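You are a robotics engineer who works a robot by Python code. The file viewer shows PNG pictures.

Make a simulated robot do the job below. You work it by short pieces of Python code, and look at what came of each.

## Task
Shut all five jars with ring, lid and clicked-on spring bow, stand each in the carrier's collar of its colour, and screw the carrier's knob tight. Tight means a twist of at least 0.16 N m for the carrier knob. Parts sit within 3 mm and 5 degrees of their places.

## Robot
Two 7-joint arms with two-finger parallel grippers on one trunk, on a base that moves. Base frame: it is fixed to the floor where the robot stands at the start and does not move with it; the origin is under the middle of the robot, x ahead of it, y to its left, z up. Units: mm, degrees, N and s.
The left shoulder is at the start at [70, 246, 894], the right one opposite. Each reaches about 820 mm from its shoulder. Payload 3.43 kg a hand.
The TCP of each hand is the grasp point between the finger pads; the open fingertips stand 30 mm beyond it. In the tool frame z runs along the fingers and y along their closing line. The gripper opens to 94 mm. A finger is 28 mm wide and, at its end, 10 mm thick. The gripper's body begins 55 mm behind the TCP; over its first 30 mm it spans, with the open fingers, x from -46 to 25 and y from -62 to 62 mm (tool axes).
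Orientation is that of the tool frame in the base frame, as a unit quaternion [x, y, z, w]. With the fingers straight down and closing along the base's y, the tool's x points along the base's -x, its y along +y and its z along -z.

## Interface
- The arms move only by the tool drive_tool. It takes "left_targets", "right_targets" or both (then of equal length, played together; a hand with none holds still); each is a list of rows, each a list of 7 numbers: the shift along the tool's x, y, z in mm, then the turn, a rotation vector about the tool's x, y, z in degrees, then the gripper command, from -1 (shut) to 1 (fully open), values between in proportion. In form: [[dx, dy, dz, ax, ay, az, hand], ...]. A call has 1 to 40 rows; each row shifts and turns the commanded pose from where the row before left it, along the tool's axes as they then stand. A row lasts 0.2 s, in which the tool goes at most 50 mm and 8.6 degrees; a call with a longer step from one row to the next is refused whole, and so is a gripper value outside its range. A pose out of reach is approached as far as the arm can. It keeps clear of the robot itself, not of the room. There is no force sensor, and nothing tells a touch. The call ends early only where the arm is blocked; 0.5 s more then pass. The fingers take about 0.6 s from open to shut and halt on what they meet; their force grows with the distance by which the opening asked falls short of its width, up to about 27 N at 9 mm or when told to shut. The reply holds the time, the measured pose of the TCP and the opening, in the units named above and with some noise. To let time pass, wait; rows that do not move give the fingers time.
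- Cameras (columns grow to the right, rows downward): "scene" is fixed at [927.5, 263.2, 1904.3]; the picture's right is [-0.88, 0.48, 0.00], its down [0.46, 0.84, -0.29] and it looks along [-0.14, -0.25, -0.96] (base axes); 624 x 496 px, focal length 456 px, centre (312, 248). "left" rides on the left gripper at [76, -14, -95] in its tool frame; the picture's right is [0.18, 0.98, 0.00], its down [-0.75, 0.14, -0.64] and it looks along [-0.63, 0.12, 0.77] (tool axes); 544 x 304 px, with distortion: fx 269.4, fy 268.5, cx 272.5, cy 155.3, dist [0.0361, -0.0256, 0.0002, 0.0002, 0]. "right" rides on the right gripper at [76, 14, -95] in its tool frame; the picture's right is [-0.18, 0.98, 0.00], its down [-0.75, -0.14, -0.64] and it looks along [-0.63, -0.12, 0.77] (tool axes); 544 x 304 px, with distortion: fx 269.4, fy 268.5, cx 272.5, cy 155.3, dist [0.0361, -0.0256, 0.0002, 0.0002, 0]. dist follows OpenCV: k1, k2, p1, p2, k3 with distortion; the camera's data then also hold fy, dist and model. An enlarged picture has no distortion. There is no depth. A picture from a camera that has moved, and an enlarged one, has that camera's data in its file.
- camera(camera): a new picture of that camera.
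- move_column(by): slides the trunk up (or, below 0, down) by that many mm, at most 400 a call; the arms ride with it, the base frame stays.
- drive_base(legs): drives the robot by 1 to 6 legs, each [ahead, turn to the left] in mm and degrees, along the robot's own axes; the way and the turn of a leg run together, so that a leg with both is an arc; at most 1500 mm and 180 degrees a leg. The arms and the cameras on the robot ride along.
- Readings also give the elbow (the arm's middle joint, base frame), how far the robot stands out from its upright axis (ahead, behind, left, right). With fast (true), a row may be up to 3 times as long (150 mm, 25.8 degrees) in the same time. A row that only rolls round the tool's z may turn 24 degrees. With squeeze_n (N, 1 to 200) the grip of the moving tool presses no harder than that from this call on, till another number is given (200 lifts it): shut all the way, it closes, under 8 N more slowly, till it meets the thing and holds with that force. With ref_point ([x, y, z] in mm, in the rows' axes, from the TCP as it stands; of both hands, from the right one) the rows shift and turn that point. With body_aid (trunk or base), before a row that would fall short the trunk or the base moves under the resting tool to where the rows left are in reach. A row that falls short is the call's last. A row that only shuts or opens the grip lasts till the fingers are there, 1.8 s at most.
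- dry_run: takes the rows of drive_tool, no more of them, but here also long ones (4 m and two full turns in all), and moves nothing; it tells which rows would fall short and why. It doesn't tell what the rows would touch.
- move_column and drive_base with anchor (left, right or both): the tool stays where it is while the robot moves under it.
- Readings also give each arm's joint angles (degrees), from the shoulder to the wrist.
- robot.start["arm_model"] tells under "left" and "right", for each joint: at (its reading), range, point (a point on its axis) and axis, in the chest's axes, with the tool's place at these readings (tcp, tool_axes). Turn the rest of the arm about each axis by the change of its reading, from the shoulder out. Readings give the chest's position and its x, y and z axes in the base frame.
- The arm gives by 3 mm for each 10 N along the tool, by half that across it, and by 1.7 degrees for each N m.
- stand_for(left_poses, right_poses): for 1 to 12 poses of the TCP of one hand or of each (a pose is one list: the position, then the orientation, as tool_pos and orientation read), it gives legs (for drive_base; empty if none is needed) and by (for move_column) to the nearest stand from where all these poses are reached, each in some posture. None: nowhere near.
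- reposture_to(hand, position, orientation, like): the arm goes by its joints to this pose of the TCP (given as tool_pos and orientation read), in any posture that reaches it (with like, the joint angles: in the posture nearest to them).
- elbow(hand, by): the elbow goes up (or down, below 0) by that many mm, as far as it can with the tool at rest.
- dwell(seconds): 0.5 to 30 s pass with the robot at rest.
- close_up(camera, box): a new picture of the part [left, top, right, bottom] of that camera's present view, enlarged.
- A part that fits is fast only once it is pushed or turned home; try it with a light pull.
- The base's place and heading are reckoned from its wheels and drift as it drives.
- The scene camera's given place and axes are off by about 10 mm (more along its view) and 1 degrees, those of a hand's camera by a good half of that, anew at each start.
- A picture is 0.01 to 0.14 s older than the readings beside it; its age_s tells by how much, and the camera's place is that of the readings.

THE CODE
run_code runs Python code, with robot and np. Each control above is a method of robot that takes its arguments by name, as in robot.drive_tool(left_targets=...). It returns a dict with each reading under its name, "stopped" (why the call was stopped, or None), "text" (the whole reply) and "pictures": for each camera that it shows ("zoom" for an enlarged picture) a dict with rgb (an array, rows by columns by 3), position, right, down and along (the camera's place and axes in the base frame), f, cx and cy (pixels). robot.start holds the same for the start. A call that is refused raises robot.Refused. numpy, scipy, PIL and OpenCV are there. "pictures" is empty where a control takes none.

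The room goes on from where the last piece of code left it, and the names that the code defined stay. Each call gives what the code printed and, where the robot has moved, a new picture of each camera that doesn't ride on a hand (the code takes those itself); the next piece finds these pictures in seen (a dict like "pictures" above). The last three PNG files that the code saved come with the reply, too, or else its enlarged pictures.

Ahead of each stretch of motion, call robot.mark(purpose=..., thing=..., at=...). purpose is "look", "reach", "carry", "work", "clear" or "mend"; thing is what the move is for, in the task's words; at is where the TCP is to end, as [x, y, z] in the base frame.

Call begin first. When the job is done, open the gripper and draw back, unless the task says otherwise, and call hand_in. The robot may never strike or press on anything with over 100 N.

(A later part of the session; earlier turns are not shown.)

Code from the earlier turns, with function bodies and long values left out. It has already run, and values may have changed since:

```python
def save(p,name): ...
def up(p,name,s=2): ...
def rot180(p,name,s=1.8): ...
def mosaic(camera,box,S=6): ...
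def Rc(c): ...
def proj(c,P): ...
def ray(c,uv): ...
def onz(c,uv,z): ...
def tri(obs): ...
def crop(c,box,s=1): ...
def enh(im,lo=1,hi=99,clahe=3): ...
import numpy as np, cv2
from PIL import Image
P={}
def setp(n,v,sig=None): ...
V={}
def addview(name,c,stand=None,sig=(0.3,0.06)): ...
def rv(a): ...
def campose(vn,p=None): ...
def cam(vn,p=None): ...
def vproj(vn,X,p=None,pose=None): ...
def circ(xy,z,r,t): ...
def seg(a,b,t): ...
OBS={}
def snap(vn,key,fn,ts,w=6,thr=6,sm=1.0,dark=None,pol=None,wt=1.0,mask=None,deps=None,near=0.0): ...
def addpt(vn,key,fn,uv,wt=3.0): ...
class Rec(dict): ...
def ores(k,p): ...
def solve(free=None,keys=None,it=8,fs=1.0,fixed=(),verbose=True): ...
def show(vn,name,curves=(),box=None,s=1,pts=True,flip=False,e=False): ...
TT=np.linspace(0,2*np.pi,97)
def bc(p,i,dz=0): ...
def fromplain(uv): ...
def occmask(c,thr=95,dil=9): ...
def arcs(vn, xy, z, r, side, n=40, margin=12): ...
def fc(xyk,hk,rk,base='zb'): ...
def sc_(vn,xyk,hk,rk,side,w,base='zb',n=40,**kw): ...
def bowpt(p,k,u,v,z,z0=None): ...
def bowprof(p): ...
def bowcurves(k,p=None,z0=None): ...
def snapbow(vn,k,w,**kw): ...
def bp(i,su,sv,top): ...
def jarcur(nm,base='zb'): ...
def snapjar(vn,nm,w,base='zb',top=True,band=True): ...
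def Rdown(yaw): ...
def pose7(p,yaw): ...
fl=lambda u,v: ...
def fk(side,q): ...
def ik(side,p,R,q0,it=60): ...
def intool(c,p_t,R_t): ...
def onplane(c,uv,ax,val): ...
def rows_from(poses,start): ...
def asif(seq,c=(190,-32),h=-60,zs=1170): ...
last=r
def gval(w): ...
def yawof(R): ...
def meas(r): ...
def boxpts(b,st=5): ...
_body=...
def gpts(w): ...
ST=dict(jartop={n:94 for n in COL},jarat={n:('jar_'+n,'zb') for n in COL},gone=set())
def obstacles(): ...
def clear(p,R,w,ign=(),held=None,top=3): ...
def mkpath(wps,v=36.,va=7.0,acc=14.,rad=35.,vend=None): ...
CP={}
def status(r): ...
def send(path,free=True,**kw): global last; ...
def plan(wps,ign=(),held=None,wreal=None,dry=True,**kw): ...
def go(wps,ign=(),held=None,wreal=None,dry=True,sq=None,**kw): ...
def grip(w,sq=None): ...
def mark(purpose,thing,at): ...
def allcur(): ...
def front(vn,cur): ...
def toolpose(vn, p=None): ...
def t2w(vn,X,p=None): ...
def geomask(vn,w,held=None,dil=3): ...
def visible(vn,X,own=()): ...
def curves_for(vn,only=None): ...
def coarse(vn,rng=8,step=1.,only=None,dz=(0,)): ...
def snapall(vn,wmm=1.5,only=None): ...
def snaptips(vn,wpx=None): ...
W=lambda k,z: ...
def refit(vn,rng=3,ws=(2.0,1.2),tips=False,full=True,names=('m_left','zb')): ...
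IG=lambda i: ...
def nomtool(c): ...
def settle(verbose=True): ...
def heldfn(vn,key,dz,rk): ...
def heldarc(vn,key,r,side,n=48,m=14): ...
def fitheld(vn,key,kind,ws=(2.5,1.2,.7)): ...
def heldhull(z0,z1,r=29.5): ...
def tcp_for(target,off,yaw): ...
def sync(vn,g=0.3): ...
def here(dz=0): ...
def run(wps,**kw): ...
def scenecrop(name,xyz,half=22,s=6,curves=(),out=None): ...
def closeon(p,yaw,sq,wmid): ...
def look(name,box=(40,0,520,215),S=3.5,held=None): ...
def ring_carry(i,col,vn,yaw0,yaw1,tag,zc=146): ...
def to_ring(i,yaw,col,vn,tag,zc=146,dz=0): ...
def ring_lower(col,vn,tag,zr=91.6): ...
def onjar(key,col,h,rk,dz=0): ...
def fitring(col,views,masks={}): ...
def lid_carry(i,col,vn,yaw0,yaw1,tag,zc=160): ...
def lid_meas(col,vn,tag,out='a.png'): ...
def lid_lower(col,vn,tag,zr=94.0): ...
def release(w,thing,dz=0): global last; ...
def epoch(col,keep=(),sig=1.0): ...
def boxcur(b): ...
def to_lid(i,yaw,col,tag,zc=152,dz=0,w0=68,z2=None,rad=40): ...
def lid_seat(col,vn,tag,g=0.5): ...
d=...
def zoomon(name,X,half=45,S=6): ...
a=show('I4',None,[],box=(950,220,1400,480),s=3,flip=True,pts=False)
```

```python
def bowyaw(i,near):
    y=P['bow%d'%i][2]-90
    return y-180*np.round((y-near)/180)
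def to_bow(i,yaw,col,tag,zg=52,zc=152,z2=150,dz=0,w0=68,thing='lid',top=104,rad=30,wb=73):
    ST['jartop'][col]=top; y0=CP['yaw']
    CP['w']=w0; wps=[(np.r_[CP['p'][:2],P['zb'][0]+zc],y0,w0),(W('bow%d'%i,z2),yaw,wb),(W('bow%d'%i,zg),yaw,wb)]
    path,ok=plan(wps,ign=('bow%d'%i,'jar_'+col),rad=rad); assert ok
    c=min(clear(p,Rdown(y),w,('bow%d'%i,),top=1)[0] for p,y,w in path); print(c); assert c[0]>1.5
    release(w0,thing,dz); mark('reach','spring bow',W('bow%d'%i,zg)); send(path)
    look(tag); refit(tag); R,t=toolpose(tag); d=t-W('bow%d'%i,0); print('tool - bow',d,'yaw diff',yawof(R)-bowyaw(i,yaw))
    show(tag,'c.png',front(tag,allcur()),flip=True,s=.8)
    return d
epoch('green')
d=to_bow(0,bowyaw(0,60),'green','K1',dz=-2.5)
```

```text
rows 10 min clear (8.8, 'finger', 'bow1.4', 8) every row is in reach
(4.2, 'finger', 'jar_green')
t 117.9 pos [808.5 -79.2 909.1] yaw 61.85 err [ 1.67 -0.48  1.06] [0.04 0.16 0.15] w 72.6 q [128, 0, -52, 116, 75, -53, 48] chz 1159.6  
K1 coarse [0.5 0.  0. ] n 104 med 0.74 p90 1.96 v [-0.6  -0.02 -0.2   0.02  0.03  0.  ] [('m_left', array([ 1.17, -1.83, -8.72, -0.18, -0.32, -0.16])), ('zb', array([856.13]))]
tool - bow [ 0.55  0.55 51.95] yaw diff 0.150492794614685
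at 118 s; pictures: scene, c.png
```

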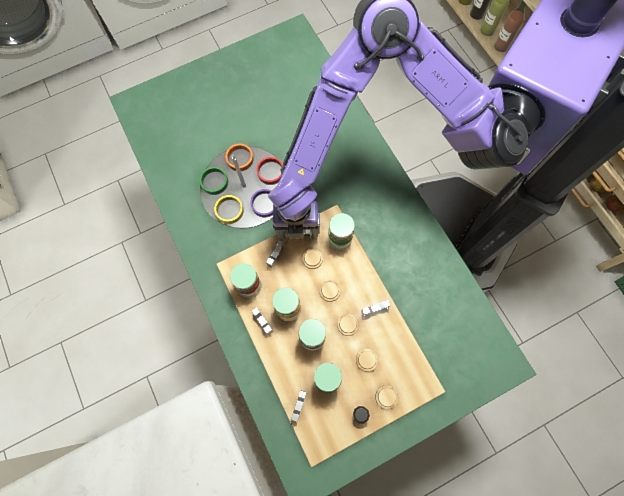

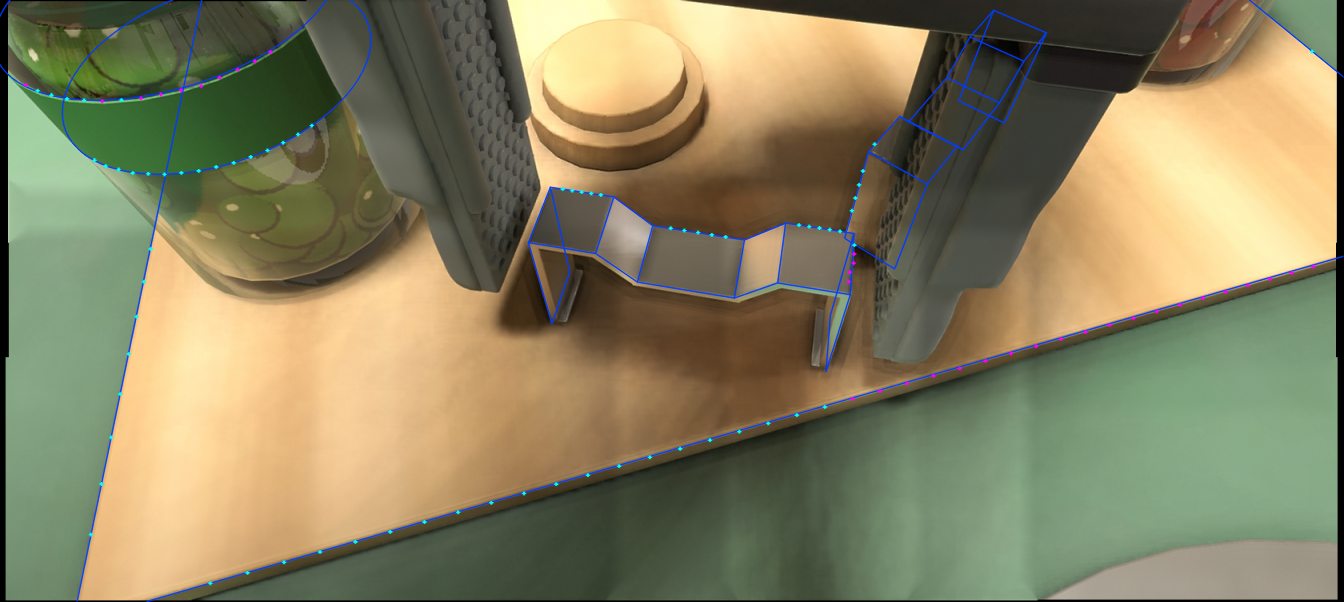

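```python
lib6=r'''
BT=2.0
def bowT(p,key,X):
    h=p[key]; return np.asarray(X,float)@rv(h[3:6]).T+h[:3]
def bowedges():
    L,w,H,s1,s2,d=P['bowg']; E={}
    for s in(-1,1):
        E['ftop',s]=([-w,s*(s1+1.5),0],[-w,s*(L-3),0]); E['nbot',s]=([w,s*(s1+2),BT],[w,s*(L-4),BT])
        E['fslope',s]=([-w,s*(s1-1.5),d*1.5/(s1-s2)],[-w,s*(s2+1.5),d-d*1.5/(s1-s2)])
        E['leg',s]=([w,s*L,17],[w,s*L,H-2]); E['hook',s]=([-w+1,s*(L-4),H-1],[w-1,s*(L-4),H-1]); E['foot',s]=([w,s*(L-3.3),H],[w,s*(L-.7),H])
    E['fdip',0]=([-w,-s2+1,d],[-w,s2-1,d]); E['ndip',0]=([w,-s2+1,d+BT],[w,s2-1,d+BT])
    return E
def heldbowcurves(vn,key):
    L,w,H,s1,s2,d=P['bowg']; pr=[(-L+4,H),(-L,H),(-L,0),(-s1,0),(-s2,d),(s2,d),(s1,0),(L,0),(L,H),(L-4,H)]
    C=[[[s*w,u,z] for u,z in pr] for s in(-1,1)]+[[[s*w,u,z] for s in(-1,1)] for u,z in pr]
    return [t2w(vn,bowT(P,key,c)) for c in C]
def fitbow(vn,key,ws=(1.5,.8,.5),skip=()):
    c=V[vn]; occ=c['occ']; c['occ']=None; sc=c['f']/140; ks=set()
    for w in ws:
        for nm,(a,b) in bowedges().items():
            if nm[0] in skip: continue
            fn=lambda p,t,a=a,b=b:t2w(vn,bowT(p,key,seg(a,b,t)),p)
            if snap(vn,('held',key,nm),fn,np.linspace(0,1,3 if nm[0]=='foot' else 8),w=max(2,w*sc),near=1.,thr=3): ks.add((vn,('held',key,nm)))
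        ks={k for k in ks if k in OBS}; SD=solve(free=[key],keys=list(ks),fs=1,it=8,verbose=False)
    rr=np.concatenate([ores(k,P) for k in ks]); print(key,P[key],'sd',SD[key],'n',len(rr),'med %.2f'%np.median(abs(rr)))
    c['occ']=occ; c['heldobs']={k:OBS.pop(k) for k in ks}
    return heldbowcurves(vn,key)
def bowhull(z0=18): return np.array([[x,y,z] for x in(-9,9) for y in(-33,33) for z in(z0,z0+36)],float)
'''
open('lib6.py','w').write(lib6); exec(lib6)
R,t=toolpose('K1'); e=R.T@(W('bow0',P['bowg'][2])-t); print('expected',e)
setp('hK1',np.r_[e,0,0,0],[2,1,2,2,2,2]); cur=fitbow('K1','hK1')
def bow_carry(i,col,vn,yaw0,yaw1,tag,zg=52,sq=15,zc=None):
    sync(vn); closeon(W('bow%d'%i,zg),yaw0,sq,68)
    assert 57<last['left_grip_width']<63
    ST['gone'].add('bow%d'%i); zc=zc or zg+122
    mark('carry','spring bow',W('jar_'+col,zg+81))
    run([(W('bow%d'%i,zc),yaw0,0),(W('jar_'+col,zc),yaw1,0),(W('jar_'+col,zg+110),yaw1,0)],ign=('bow%d'%i,),held=(31,zg),wreal=61,rad=22)
    look(tag,held=bowhull(zg-34)); refit(tag,names=('m_left','zb','jar_'+col))
    k='h'+tag; setp(k,[0,0,zg-32.4,0,0,0],[2,.5,1.5,1,2,1]); cur=fitbow(tag,k)
    d=t2w(tag,bowT(P,k,[0,0,32.4]))-W('jar_'+col,0); print('bow feet centre - jar',d,'tool axes',(toolpose(tag)[0].T@d)[:2])
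    show(tag,'b.png',front(tag,allcur())+cur+[circ(P['jar_'+col],P['zb'][0]+103.4,27.4,TT)],flip=True,s=1)
    return d
d=bow_carry(0,'green','K1',bowyaw(0,60),66,'K2')
```

```text
expected [ 0.67  0.17 19.49]
hK1 [ 0.66  0.12 19.22  0.39  0.62  0.26] sd [0.13 0.11 0.19 0.24 0.17 0.19] n 98 med 0.47
t 118.7 pos [806.2 -80.8 908.1] yaw 61.85 err [-0.54 -2.05 -0.03] [0.04 0.16 0.13] w 61.8 q [128, -1, -52, 116, 75, -53, 48] chz 1159.6  
rows 10 min clear (6.0, 'held', 'jar_green', 9) every row is in reach
t 121.2 pos [ 726.7  -20.6 1019.2] yaw 65.76 err [ 1.92 -1.22  1.07] [-0.1  -0.06 -0.24] w 61.6 q [148, -17, -64, 137, 64, -62, 52] chz 1160.3  
K2 coarse [-0.5 -0.5  0. ] n 137 med 0.20 p90 1.02 v [-0.06  0.65  0.05  0.   -0.07 -0.03] [('m_left', array([ 1.18, -1.82, -8.64, -0.17, -0.33, -0.16])), ('zb', array([856.09])), ('jar_green', array([724.86, -19.53]))]
hK2 [-0.62  0.11 19.69  0.96  1.38  0.55] sd [0.14 0.11 0.19 0.24 0.25 0.21] n 93 med 0.50
bow feet centre - jar [  1.33  -0.26 110.03] tool axes [ 0.16 -1.63]
at 121 s; pictures: scene, b.png
```

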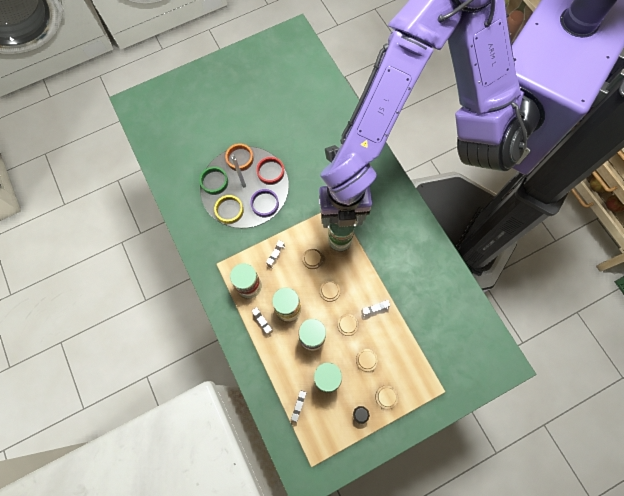

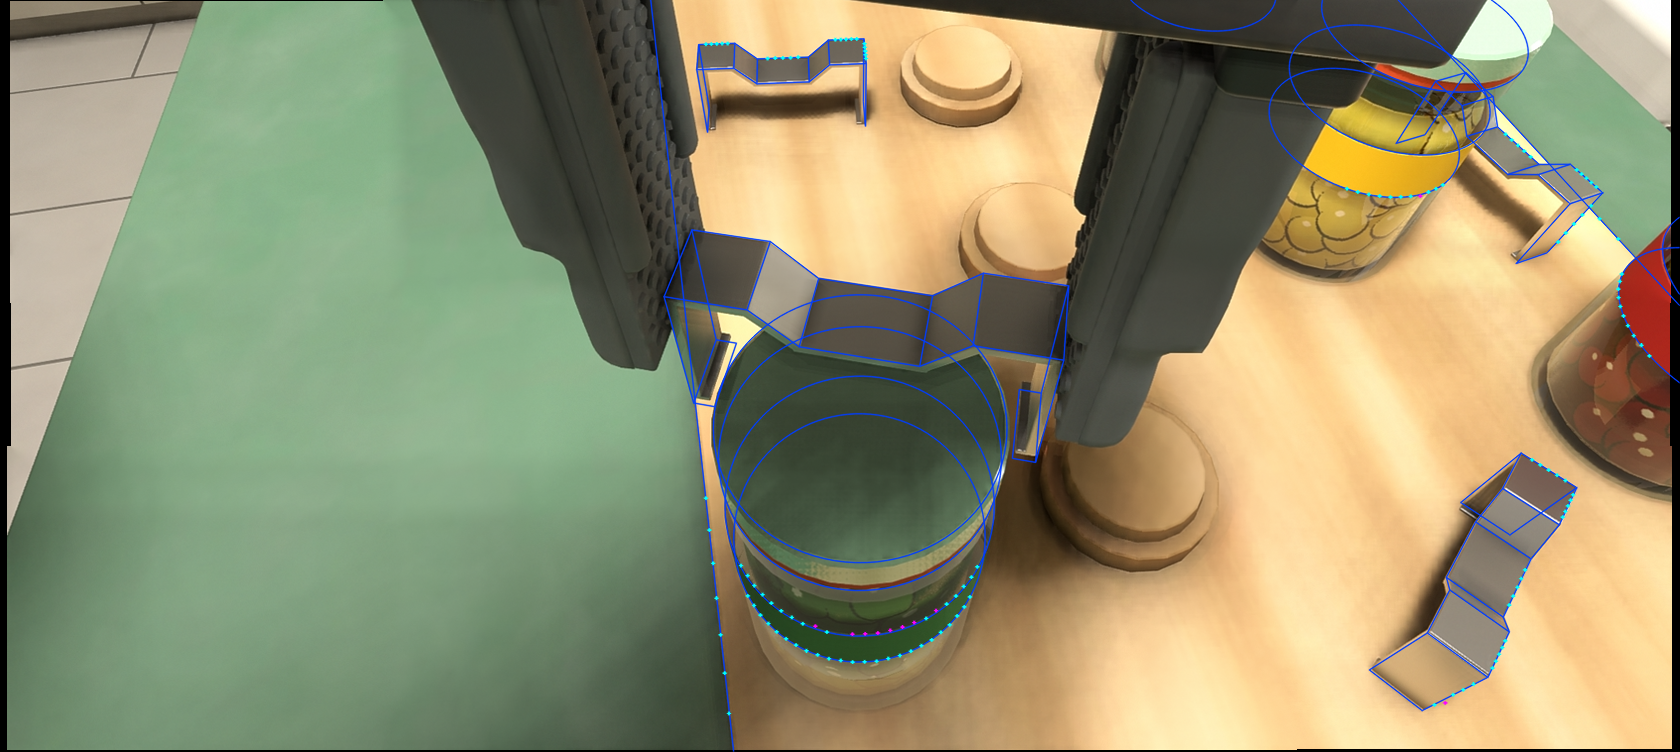

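```python
setp('hK1',np.r_[e,0,0,0],[2,1,2,2,2,2])
a=show('K1',None,heldbowcurves('K1','hK1'),box=(590,260,1060,560),s=3,flip=True,pts=False)
a2=show('K1',None,[],box=(590,260,1060,560),s=3,flip=True,pts=False,e=True)
b=show('K2',None,[],box=(590,260,1060,560),s=3,flip=True,pts=False,e=True)
Image.fromarray(a).save('a.png');Image.fromarray(a2).save('b.png');Image.fromarray(b).save('c.png')
```

```text
at 121 s; pictures: a.png, b.png, c.png
```

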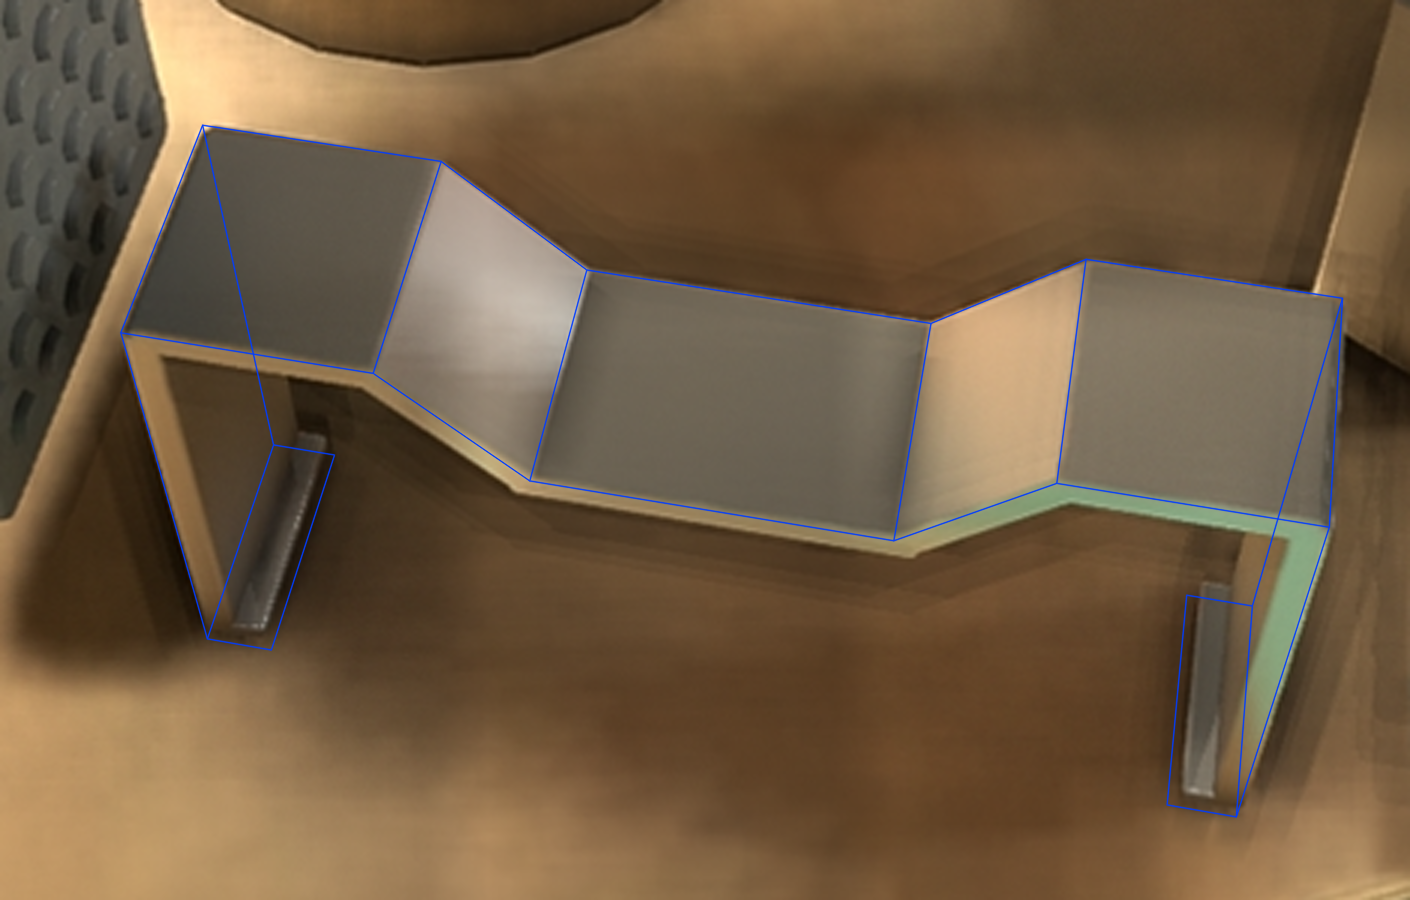

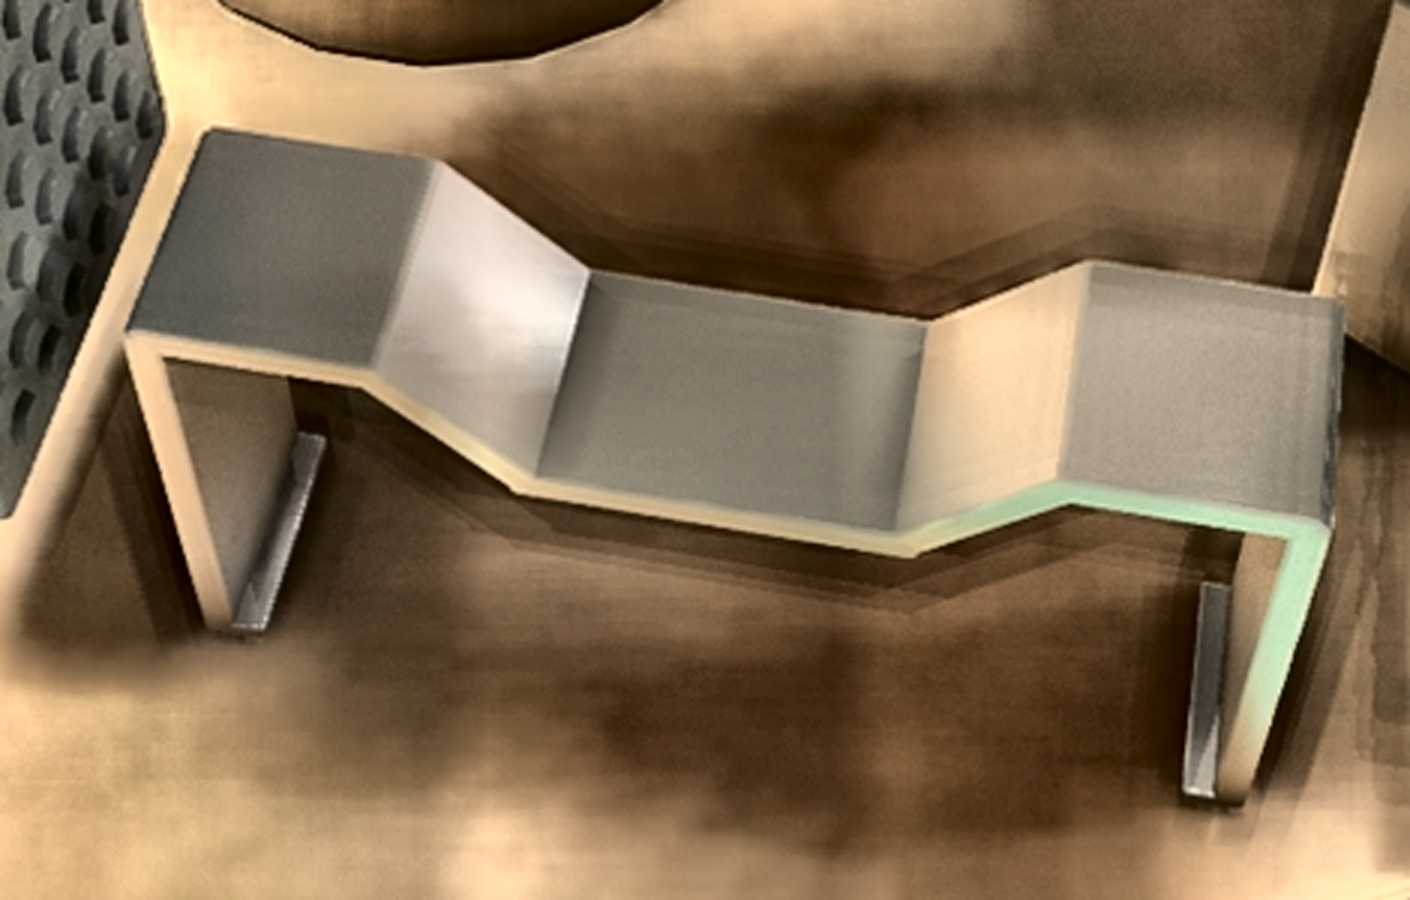

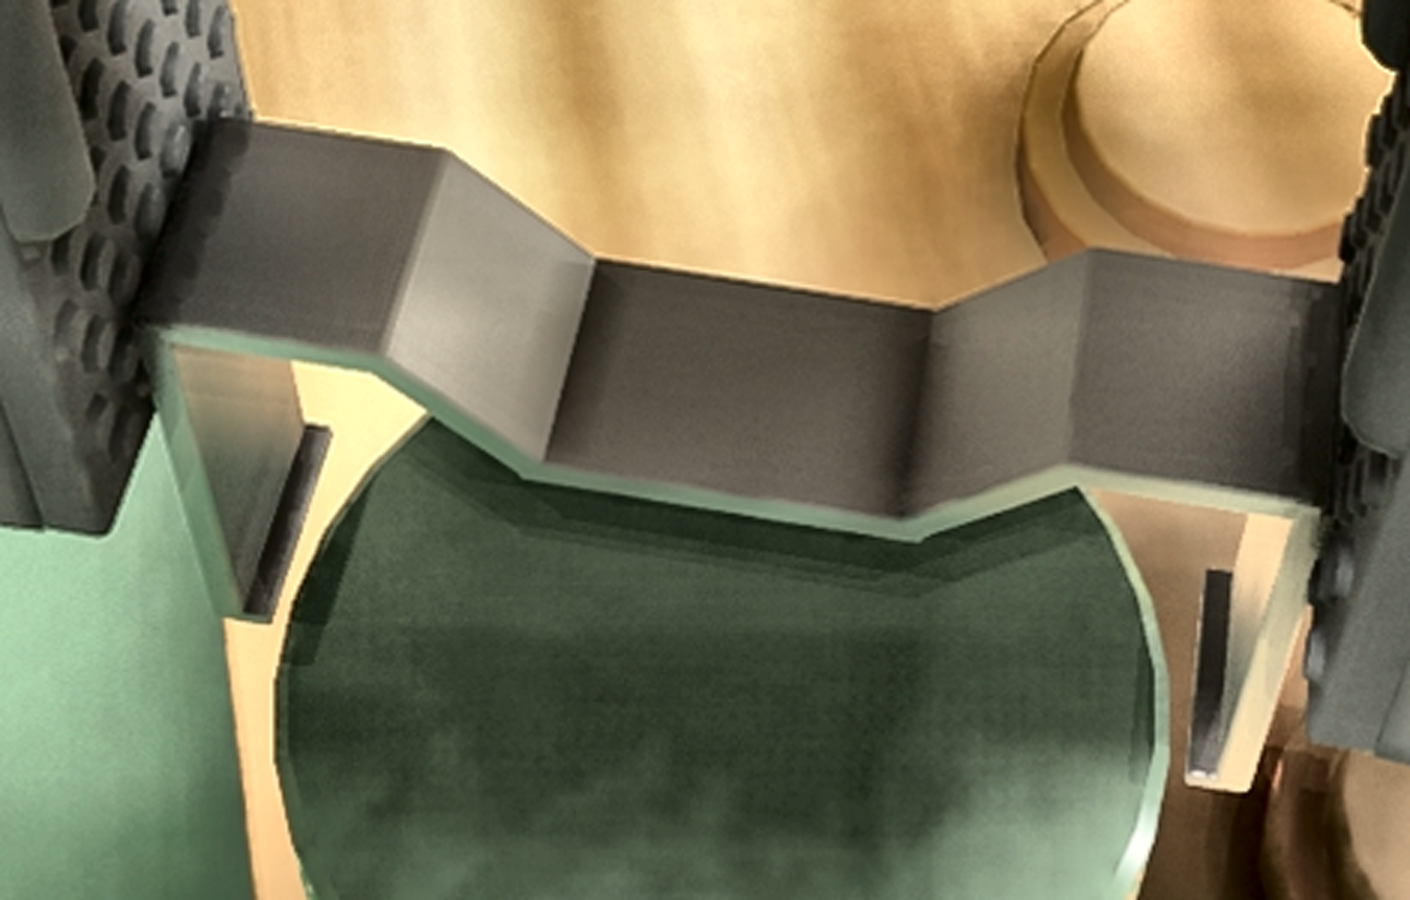

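```python
def bowedges():
    L,w,H,s1,s2,d=P['bowg']; E={}; H=31.2; w=6.9
    for s in(-1,1):
        E['ftop',s]=([-w,s*(s1+1.5),0],[-w,s*(L-3),0]); E['nbot',s]=([w,s*(s1+2),BT],[w,s*(L-4),BT])
        E['fslope',s]=([-w,s*(s1-1.5),d*1.5/(s1-s2)],[-w,s*(s2+1.5),d-d*1.5/(s1-s2)])
        E['leg',s]=([w,s*L,17],[w,s*L,H-2]); E['legi',s]=([w,s*(L-2),5],[w,s*(L-2),20]); E['hook',s]=([-w+1,s*(L-3.7),H-1.2],[w-1,s*(L-3.7),H-1.2]); E['foot',s]=([w,s*(L-3.0),H],[w,s*(L-.7),H])
    E['fdip',0]=([-w,-s2+1,d],[-w,s2-1,d]); E['ndip',0]=([w,-s2+1,d+BT],[w,s2-1,d+BT])
    return E
def heldbowcurves(vn,key):
    L,w,H,s1,s2,d=P['bowg']; H=31.2; pr=[(-L+3.7,H),(-L,H),(-L,0),(-s1,0),(-s2,d),(s2,d),(s1,0),(L,0),(L,H),(L-3.7,H)]
    C=[[[s*w,u,z] for u,z in pr] for s in(-1,1)]+[[[s*w,u,z] for s in(-1,1)] for u,z in pr]
    return [t2w(vn,bowT(P,key,c)) for c in C]
setp('hK1',np.r_[e,0,0,0],[2,1,2,1,2,1]); fitbow('K1','hK1',ws=(1.0,.6,.4))
setp('hK2',[0,0,19.5,0,0,0],[2,.5,1.5,1,2,1]); fitbow('K2','hK2',ws=(1.0,.6,.4))
def bow_off(vn,col):
    k='h'+vn; d=t2w(vn,bowT(P,k,[0,0,20]))-W('jar_'+col,0); zf=t2w(vn,bowT(P,k,[0,0,10]))[2]-P['zb'][0]
    print(vn,'bow centre - jar',d[:2],'tool axes',(toolpose(vn)[0].T@np.r_[d[:2],0])[:2],'dip underside z %.2f'%zf,'tool z - cmd z %.2f'%(toolpose(vn)[1][2]-CP['p'][2])); return np.r_[d[:2],zf]
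def bow_meas(col,vn,tag,out='a.png',skip=()):
    look(tag,held=bowhull(P['h'+vn][2]-1.5)); refit(tag,full=False,names=())
    k='h'+tag; setp(k,P['h'+vn],[1,.3,1,.5,1.5,.5]); cur=fitbow(tag,k,ws=(1.0,.6,.4),skip=skip)
    show(tag,out,[],box=(580,120,1100,620),s=2,flip=True,e=False,pts=False)
    return bow_off(tag,col)
d=bow_off('K2','green')
sync('K2'); yaw=CP['yaw']; p=here()-np.r_[0.75*d[:2],0]
run([(p+[0,0,-3],yaw,0),(p+[0,0,-(d[2]-121)],yaw,0)],ign=('jar_green',),v=6,va=2,acc=5)
d=bow_meas('green','K2','K3')
```

```text
hK1 [ 0.86  0.06 18.94  0.24  0.3   0.16] sd [0.1  0.07 0.14 0.16 0.2  0.14] n 116 med 0.39
hK2 [-0.2  -0.06 19.13  0.48  0.51  0.2 ] sd [0.1  0.07 0.14 0.15 0.17 0.13] n 118 med 0.36
K2 bow centre - jar [1.21 0.05] tool axes [-0.54 -1.08] dip underside z 132.98 tool z - cmd z 0.07
rows 4 min clear (101.1, 'body', 'jar_green', 3) every row is in reach
t 122.5 pos [ 724.6  -20.9 1005.2] yaw 65.76 err [-0.32 -1.65 -1.01] [-0.1  -0.06 -0.19] w 61.6 q [147, -15, -63, 138, 65, -59, 50] chz 1160.3  
K3 coarse [ 0.  -0.5  0. ] n 130 med 0.21 p90 1.12 v [-0.03  0.66  0.06 -0.06  0.03 -0.03] []
hK3 [-0.17 -0.02 19.09  0.52  0.44  0.22] sd [0.1  0.07 0.14 0.16 0.17 0.13] n 116 med 0.46
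K3 bow centre - jar [-1.33 -0.18] tool axes [0.71 1.14] dip underside z 120.87 tool z - cmd z -0.16
at 122 s; pictures: scene, a.png
```

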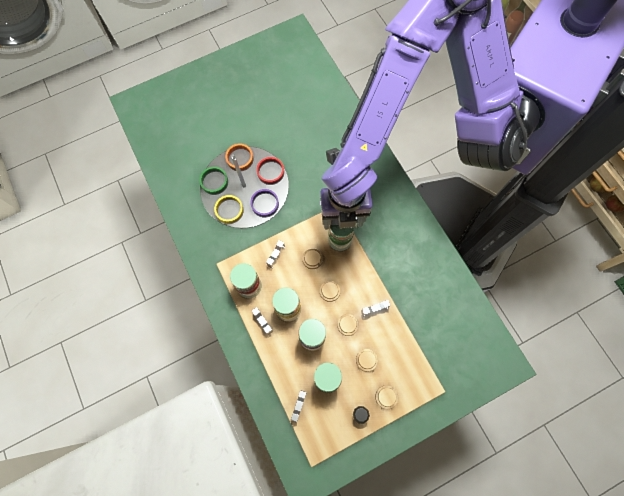

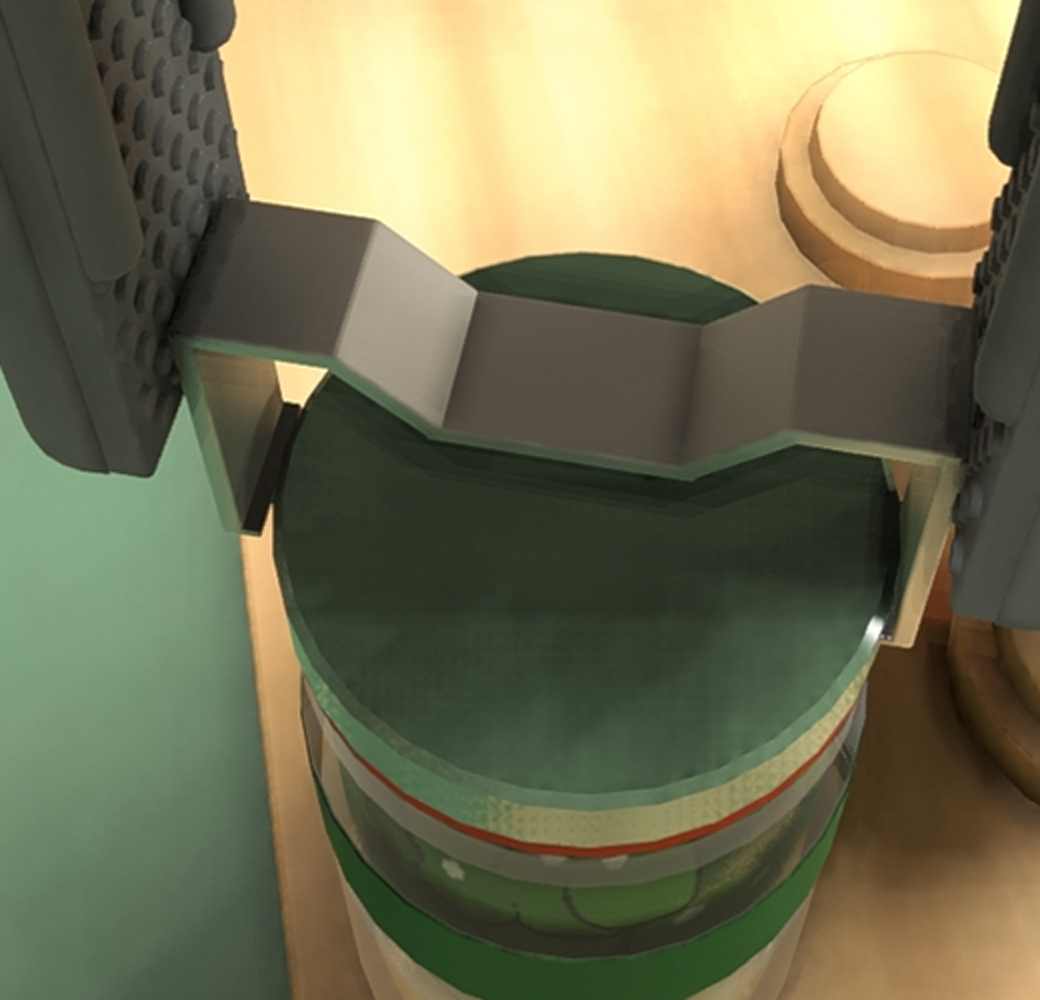

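```python
sync('K3'); yaw=CP['yaw']; p=here()-np.r_[0.55*d[:2],0]
run([(p+[0,0,-1.5],yaw,0),(p+[0,0,-(d[2]-105)],yaw,0)],ign=('jar_green',),v=5,va=2,acc=4)
d=bow_meas('green','K3','K4',skip=('hook',))
```

```text
rows 5 min clear (85.1, 'body', 'jar_green', 4) every row is in reach
t 123.8 pos [725.3 -21.1 991.5] yaw 65.76 err [ 1.3  -1.74  1.32] [ 0.16  0.38 -0.15] w 61.6 q [146, -13, -61, 138, 66, -56, 49] chz 1160.3  
K4 coarse [-0.5 -0.5  0. ] n 96 med 0.24 p90 1.34 v [ 0.6   0.42  0.05  0.02 -0.01  0.02] []
hK4 [-0.18 -0.   19.1   0.5   0.38  0.21] sd [0.11 0.07 0.15 0.2  0.17 0.15] n 102 med 0.28
K4 bow centre - jar [-0.02 -0.62] tool axes [ 0.58 -0.24] dip underside z 106.22 tool z - cmd z 1.23
at 124 s; pictures: scene, a.png
```

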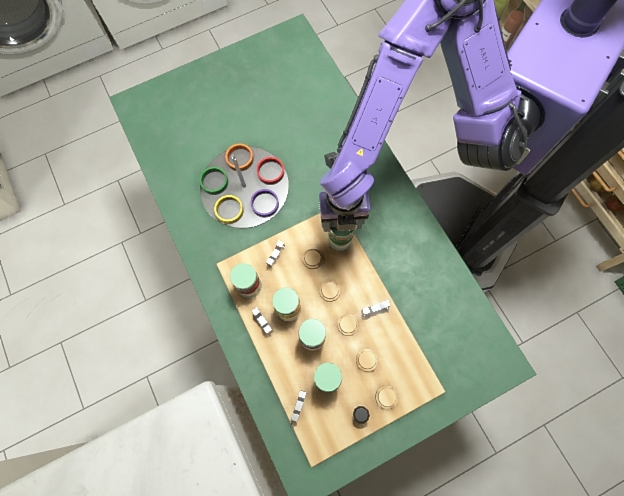

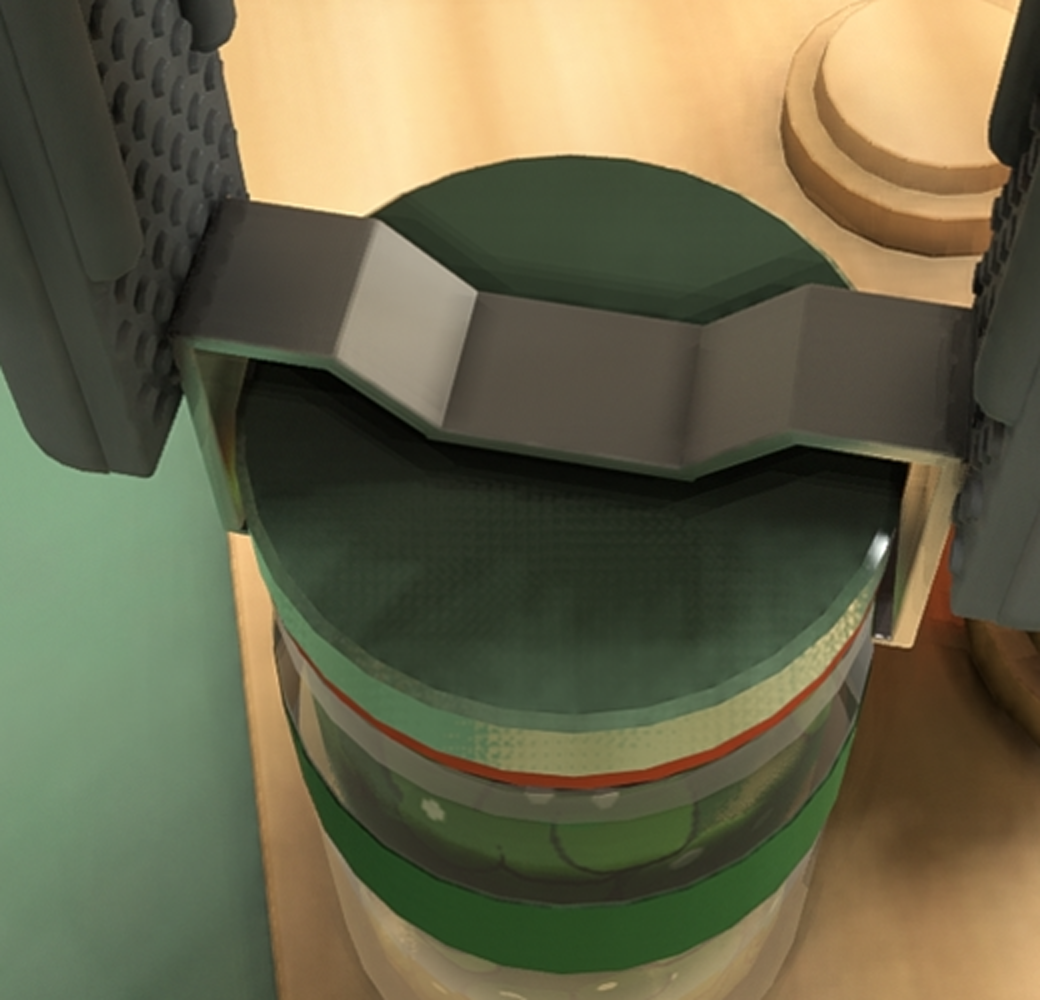

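```python
yaw=CP['yaw']; p=here()-np.r_[0.4*d[:2],0]
mark('work','spring bow',p+[0,0,-2])
send([(p+[0,0,-z],yaw,0) for z in (1.5,4,6.5,9,9)],squeeze_n=200)
d=bow_meas('green','K4','K5',skip=('hook',))
```

```text
t 124.9 pos [724.3 -20.6 990.3] yaw 65.76 err [ 0.29 -1.49  9.12] [ 0.06 -0.1  -0.15] w 61.3 q [146, -12, -61, 138, 66, -56, 48] chz 1161.6  
K5 coarse [-0.5  0.   0. ] n 93 med 0.24 p90 1.30 v [ 0.5  -0.    0.44  0.03 -0.01  0.02] []
hK5 [-0.16 -0.07 18.94  0.35  0.53  0.17] sd [0.11 0.07 0.16 0.2  0.17 0.15] n 102 med 0.28
K5 bow centre - jar [-0.12 -0.35] tool axes [ 0.37 -0.04] dip underside z 104.40 tool z - cmd z 8.25
at 125 s; pictures: scene, a.png
```

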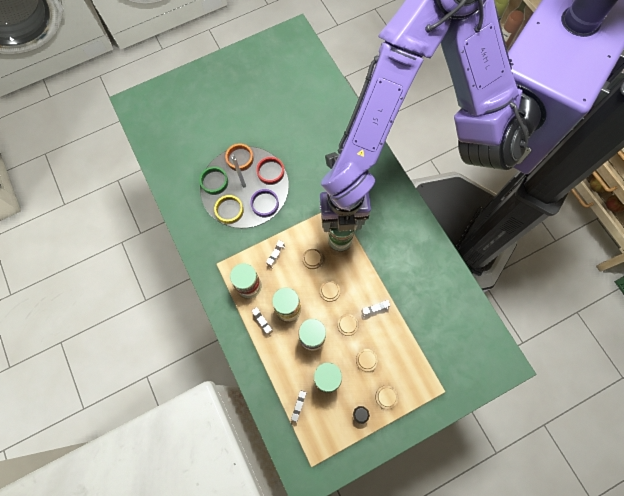

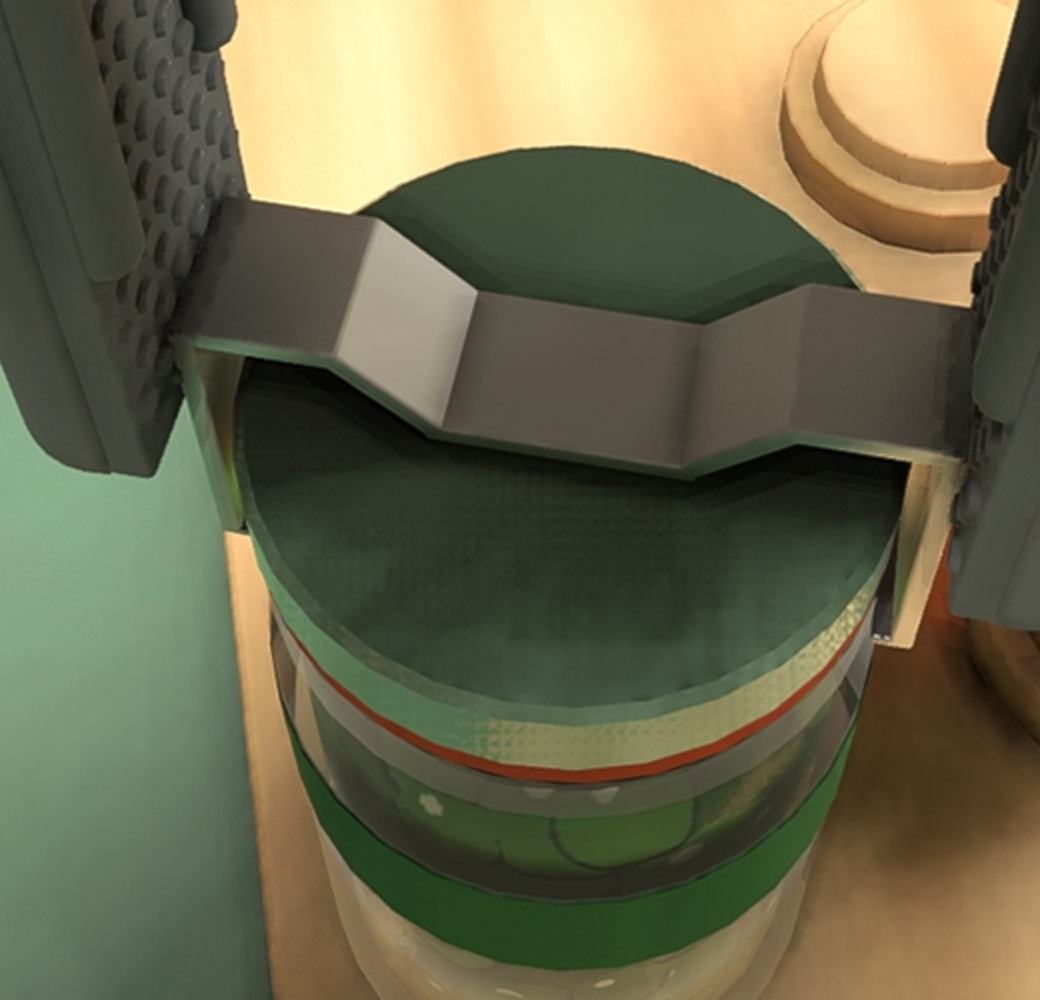

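```python
def jarfn(vn,key,h,rk):
    def fn(p,t):
        q=p[key]; return t2w(vn,circ([0,0],-h,p[rk][0],t)@rv([q[3],q[4],0]).T+q[:3],p)
    return fn
def fitjar(vn,key,init,ws=(2.5,1.2,.7),lid=True,sig=(2,2,4,.5,.5)):
    """jar in the tool frame; origin on its axis at the flange's top (90.8 above zb)"""
    setp(key,init,sig); c=V[vn]; sc=c['f']/170; ks=set(); occ=c['occ']
    E=[(P['h_bb'][0]-90.8,'r_band','near',1.),(P['h_bt'][0]-90.8,'r_band','near',.4)]
    if lid: E+=[(103.3-90.8,'r_lid','far',.5),(94.8-90.8,'r_lidb','near',.5)]
    for w in ws:
        for j,(h,rk,side,wt) in enumerate(E):
            ts=heldarc(vn,key,P[rk][0],side)
            if snap(vn,('held',key,j),jarfn(vn,key,h,rk),ts,w=max(2,w*sc),near=.7,thr=4,wt=wt): ks.add((vn,('held',key,j)))
        ks={k for k in ks if k in OBS}; SD=solve(free=[key],keys=list(ks),fs=1,it=8,verbose=False)
    rr=np.concatenate([ores(k,P) for k in ks]); print(key,P[key],'sd',SD[key],'n',len(rr),'med %.2f'%np.median(abs(rr)))
    for k in ks: OBS.pop(k)
    return [jarfn(vn,key,h,rk)(P,TT) for h,rk,_,_ in E]
def pull(col,vn,tag,up=5.0):
    R,t=toolpose(vn); e=R.T@(W('jar_'+col,90.8)-t); fitjar(vn,'j'+vn,np.r_[e,0,0])
    yaw=CP['yaw']; p=here(); zs=t[2]
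    mark('work','spring bow',np.r_[p[:2],zs+up])
    send([(np.r_[p[:2],z],yaw,0) for z in (zs-3.5,zs+0.5,zs+up)])
    ST['heldjar']={col}; look(tag,held=bowhull(P['h'+vn][2]-1.5)); refit(tag,full=False,names=()); ST['heldjar']=set()
    rise=toolpose(tag)[1][2]-zs
    fitjar(tag,'j'+tag,P['j'+vn]+[0,0,rise/2,0,0])
    gap=P['j'+tag][2]-P['j'+vn][2]
    print('hand rose %.1f, jar fell back in the hand by %.1f'%(rise,gap))
    a=show(vn,None,[],box=(580,120,1100,620),s=1.5,flip=True,pts=False); b=show(tag,None,[],box=(580,120,1100,620),s=1.5,flip=True,pts=False)
    Image.fromarray(np.hstack([a,b])).save('a.png')
    return rise,gap
pull('green','K5','K6')
```

```text
jK5 [-0.58  0.11 44.    0.12 -0.38] sd [0.15 0.12 0.35 0.2  0.12] n 76 med 0.35
t 125.9 pos [725.1 -19.8 993.4] yaw 65.76 err [ 1.09 -0.69 -1.03] [ 0.01  0.41 -0.15] w 61.4 q [146, -13, -62, 138, 66, -57, 49] chz 1159.6  
K6 coarse [-0.5 -1.   0. ] n 50 med 0.16 p90 0.42 v [0.85 0.88 0.02 0.   0.04 0.03] []
jK6 [-0.56  0.15 43.98  0.12 -0.4 ] sd [0.15 0.12 0.35 0.2  0.12] n 76 med 0.35
hand rose 3.8, jar fell back in the hand by -0.0
at 126 s; pictures: scene, a.png
```

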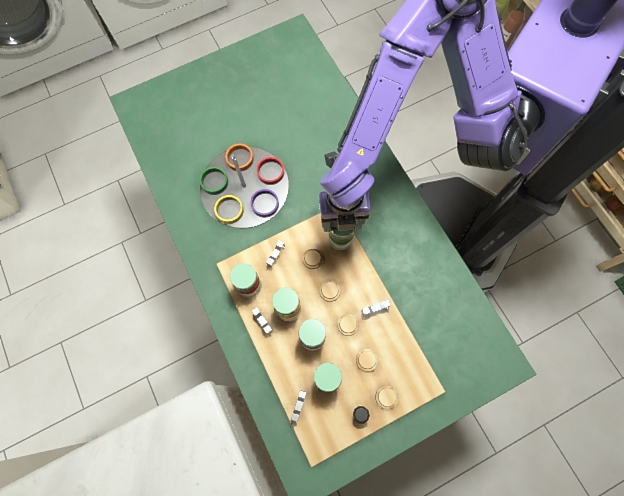

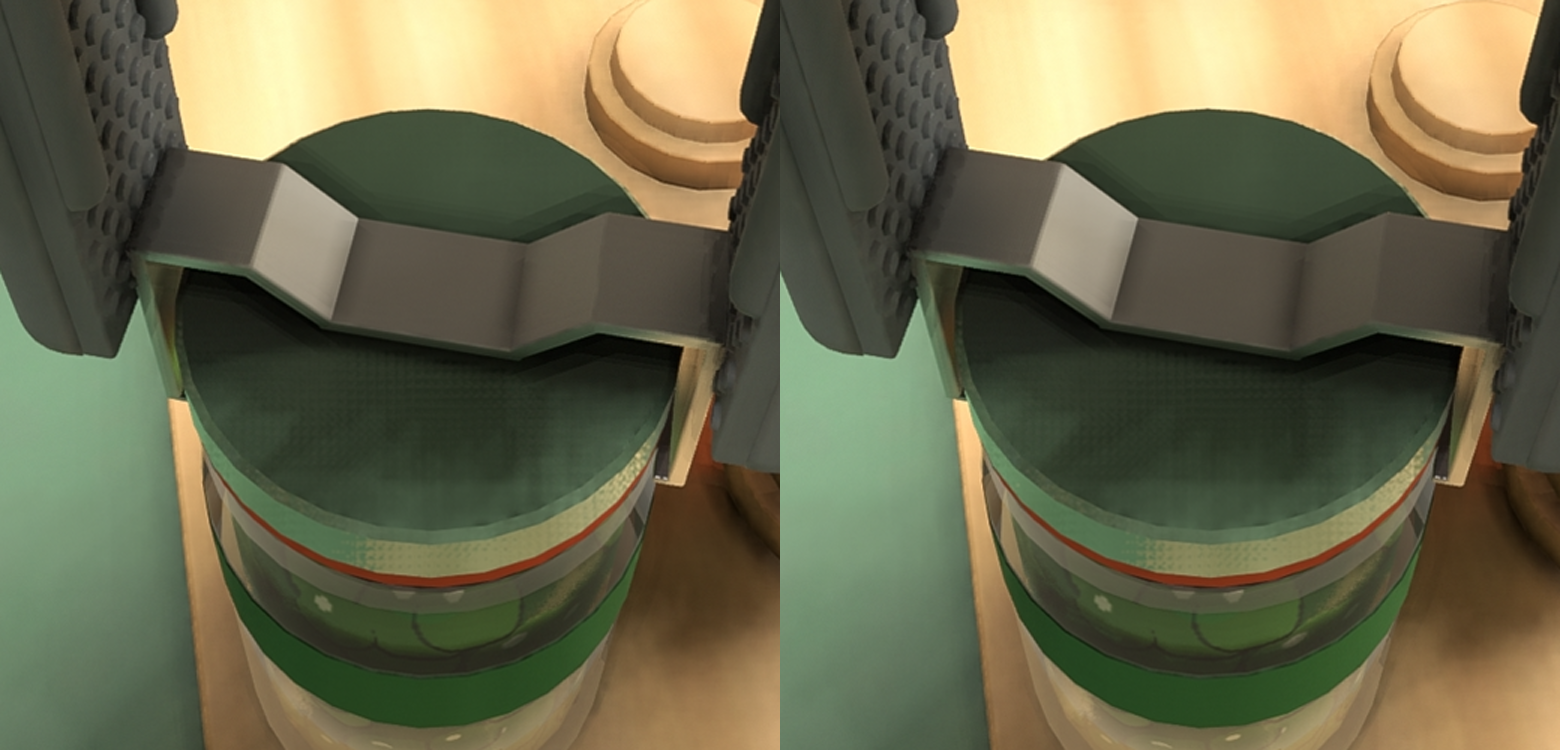

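```python
def setdown(vnseat):
    zs=toolpose(vnseat)[1][2]; yaw=CP['yaw']; p=here()
    mark('carry','jar',np.r_[p[:2],zs])
    send([(np.r_[p[:2],z],yaw,0) for z in (zs+1.5,zs-1.0,zs-1.6)])
def to_bow(i,yaw,col,tag,zg=52,zc=165,z2=160,w0=73,rad=30,wb=73,seat=None):
    ST['jartop'][col]=114; y0=CP['yaw']
    if seat: setdown(seat)
    w_=CP['w']; CP['w']=w0; wps=[(np.r_[CP['p'][:2],P['zb'][0]+zc],y0,w0),(W('bow%d'%i,z2),yaw,wb),(W('bow%d'%i,zg),yaw,wb)]
    path,ok=plan(wps,ign=('bow%d'%i,'jar_'+col),rad=rad); assert ok
    c=min(clear(p,Rdown(y),w,('bow%d'%i,),top=1)[0] for p,y,w in path); print(c); assert c[0]>1.5
    release(w0,'spring bow'); mark('reach','spring bow',W('bow%d'%i,zg)); send(path); epoch(col)
    look(tag); refit(tag); R,t=toolpose(tag); d=t-W('bow%d'%i,0); print('tool - bow',d,'yaw diff',yawof(R)-bowyaw(i,yaw))
    show(tag,'c.png',front(tag,allcur()),flip=True,s=.7)
    return d
d=to_bow(2,bowyaw(2,80),'green','M1',zg=53,z2=150,seat='K5',wb=72)
scenecrop('Sg',W('jar_green',100),curves=[circ(P['jar_green'],P['zb'][0]+102.8,27.9,TT)],out='b.png');
```

```text
t 126.8 pos [724.4 -19.9 990. ] yaw 65.66 err [ 0.39 -0.79  2.17] [ 0.    0.   -0.25] w 61.4 q [146, -13, -61, 138, 66, -56, 48] chz 1161.5  
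rows 13 min clear (8.4, 'finger', 'pegt2', 12) every row is in reach
(3.6, 'finger', 'jar_green')
t 130.4 pos [740.2 166.2 910.5] yaw 80.18 err [ 0.52 -0.43  1.41] [0.01 0.16 0.29] w 72.4 q [150, 27, -82, 128, 63, -38, 22] chz 1160.1  
M1 coarse [-0.5 -0.5  0. ] n 30 med 0.15 p90 0.48 v [ 0.69 -0.49  1.32  0.01  0.02 -0.02] [('m_left', array([ 1.15, -1.77, -8.9 , -0.17, -0.32, -0.16])), ('zb', array([856.21]))]
tool - bow [ 0.09 -0.07 54.59] yaw diff 0.2733268082446756
at 130 s; pictures: scene, c.png, b.png
```

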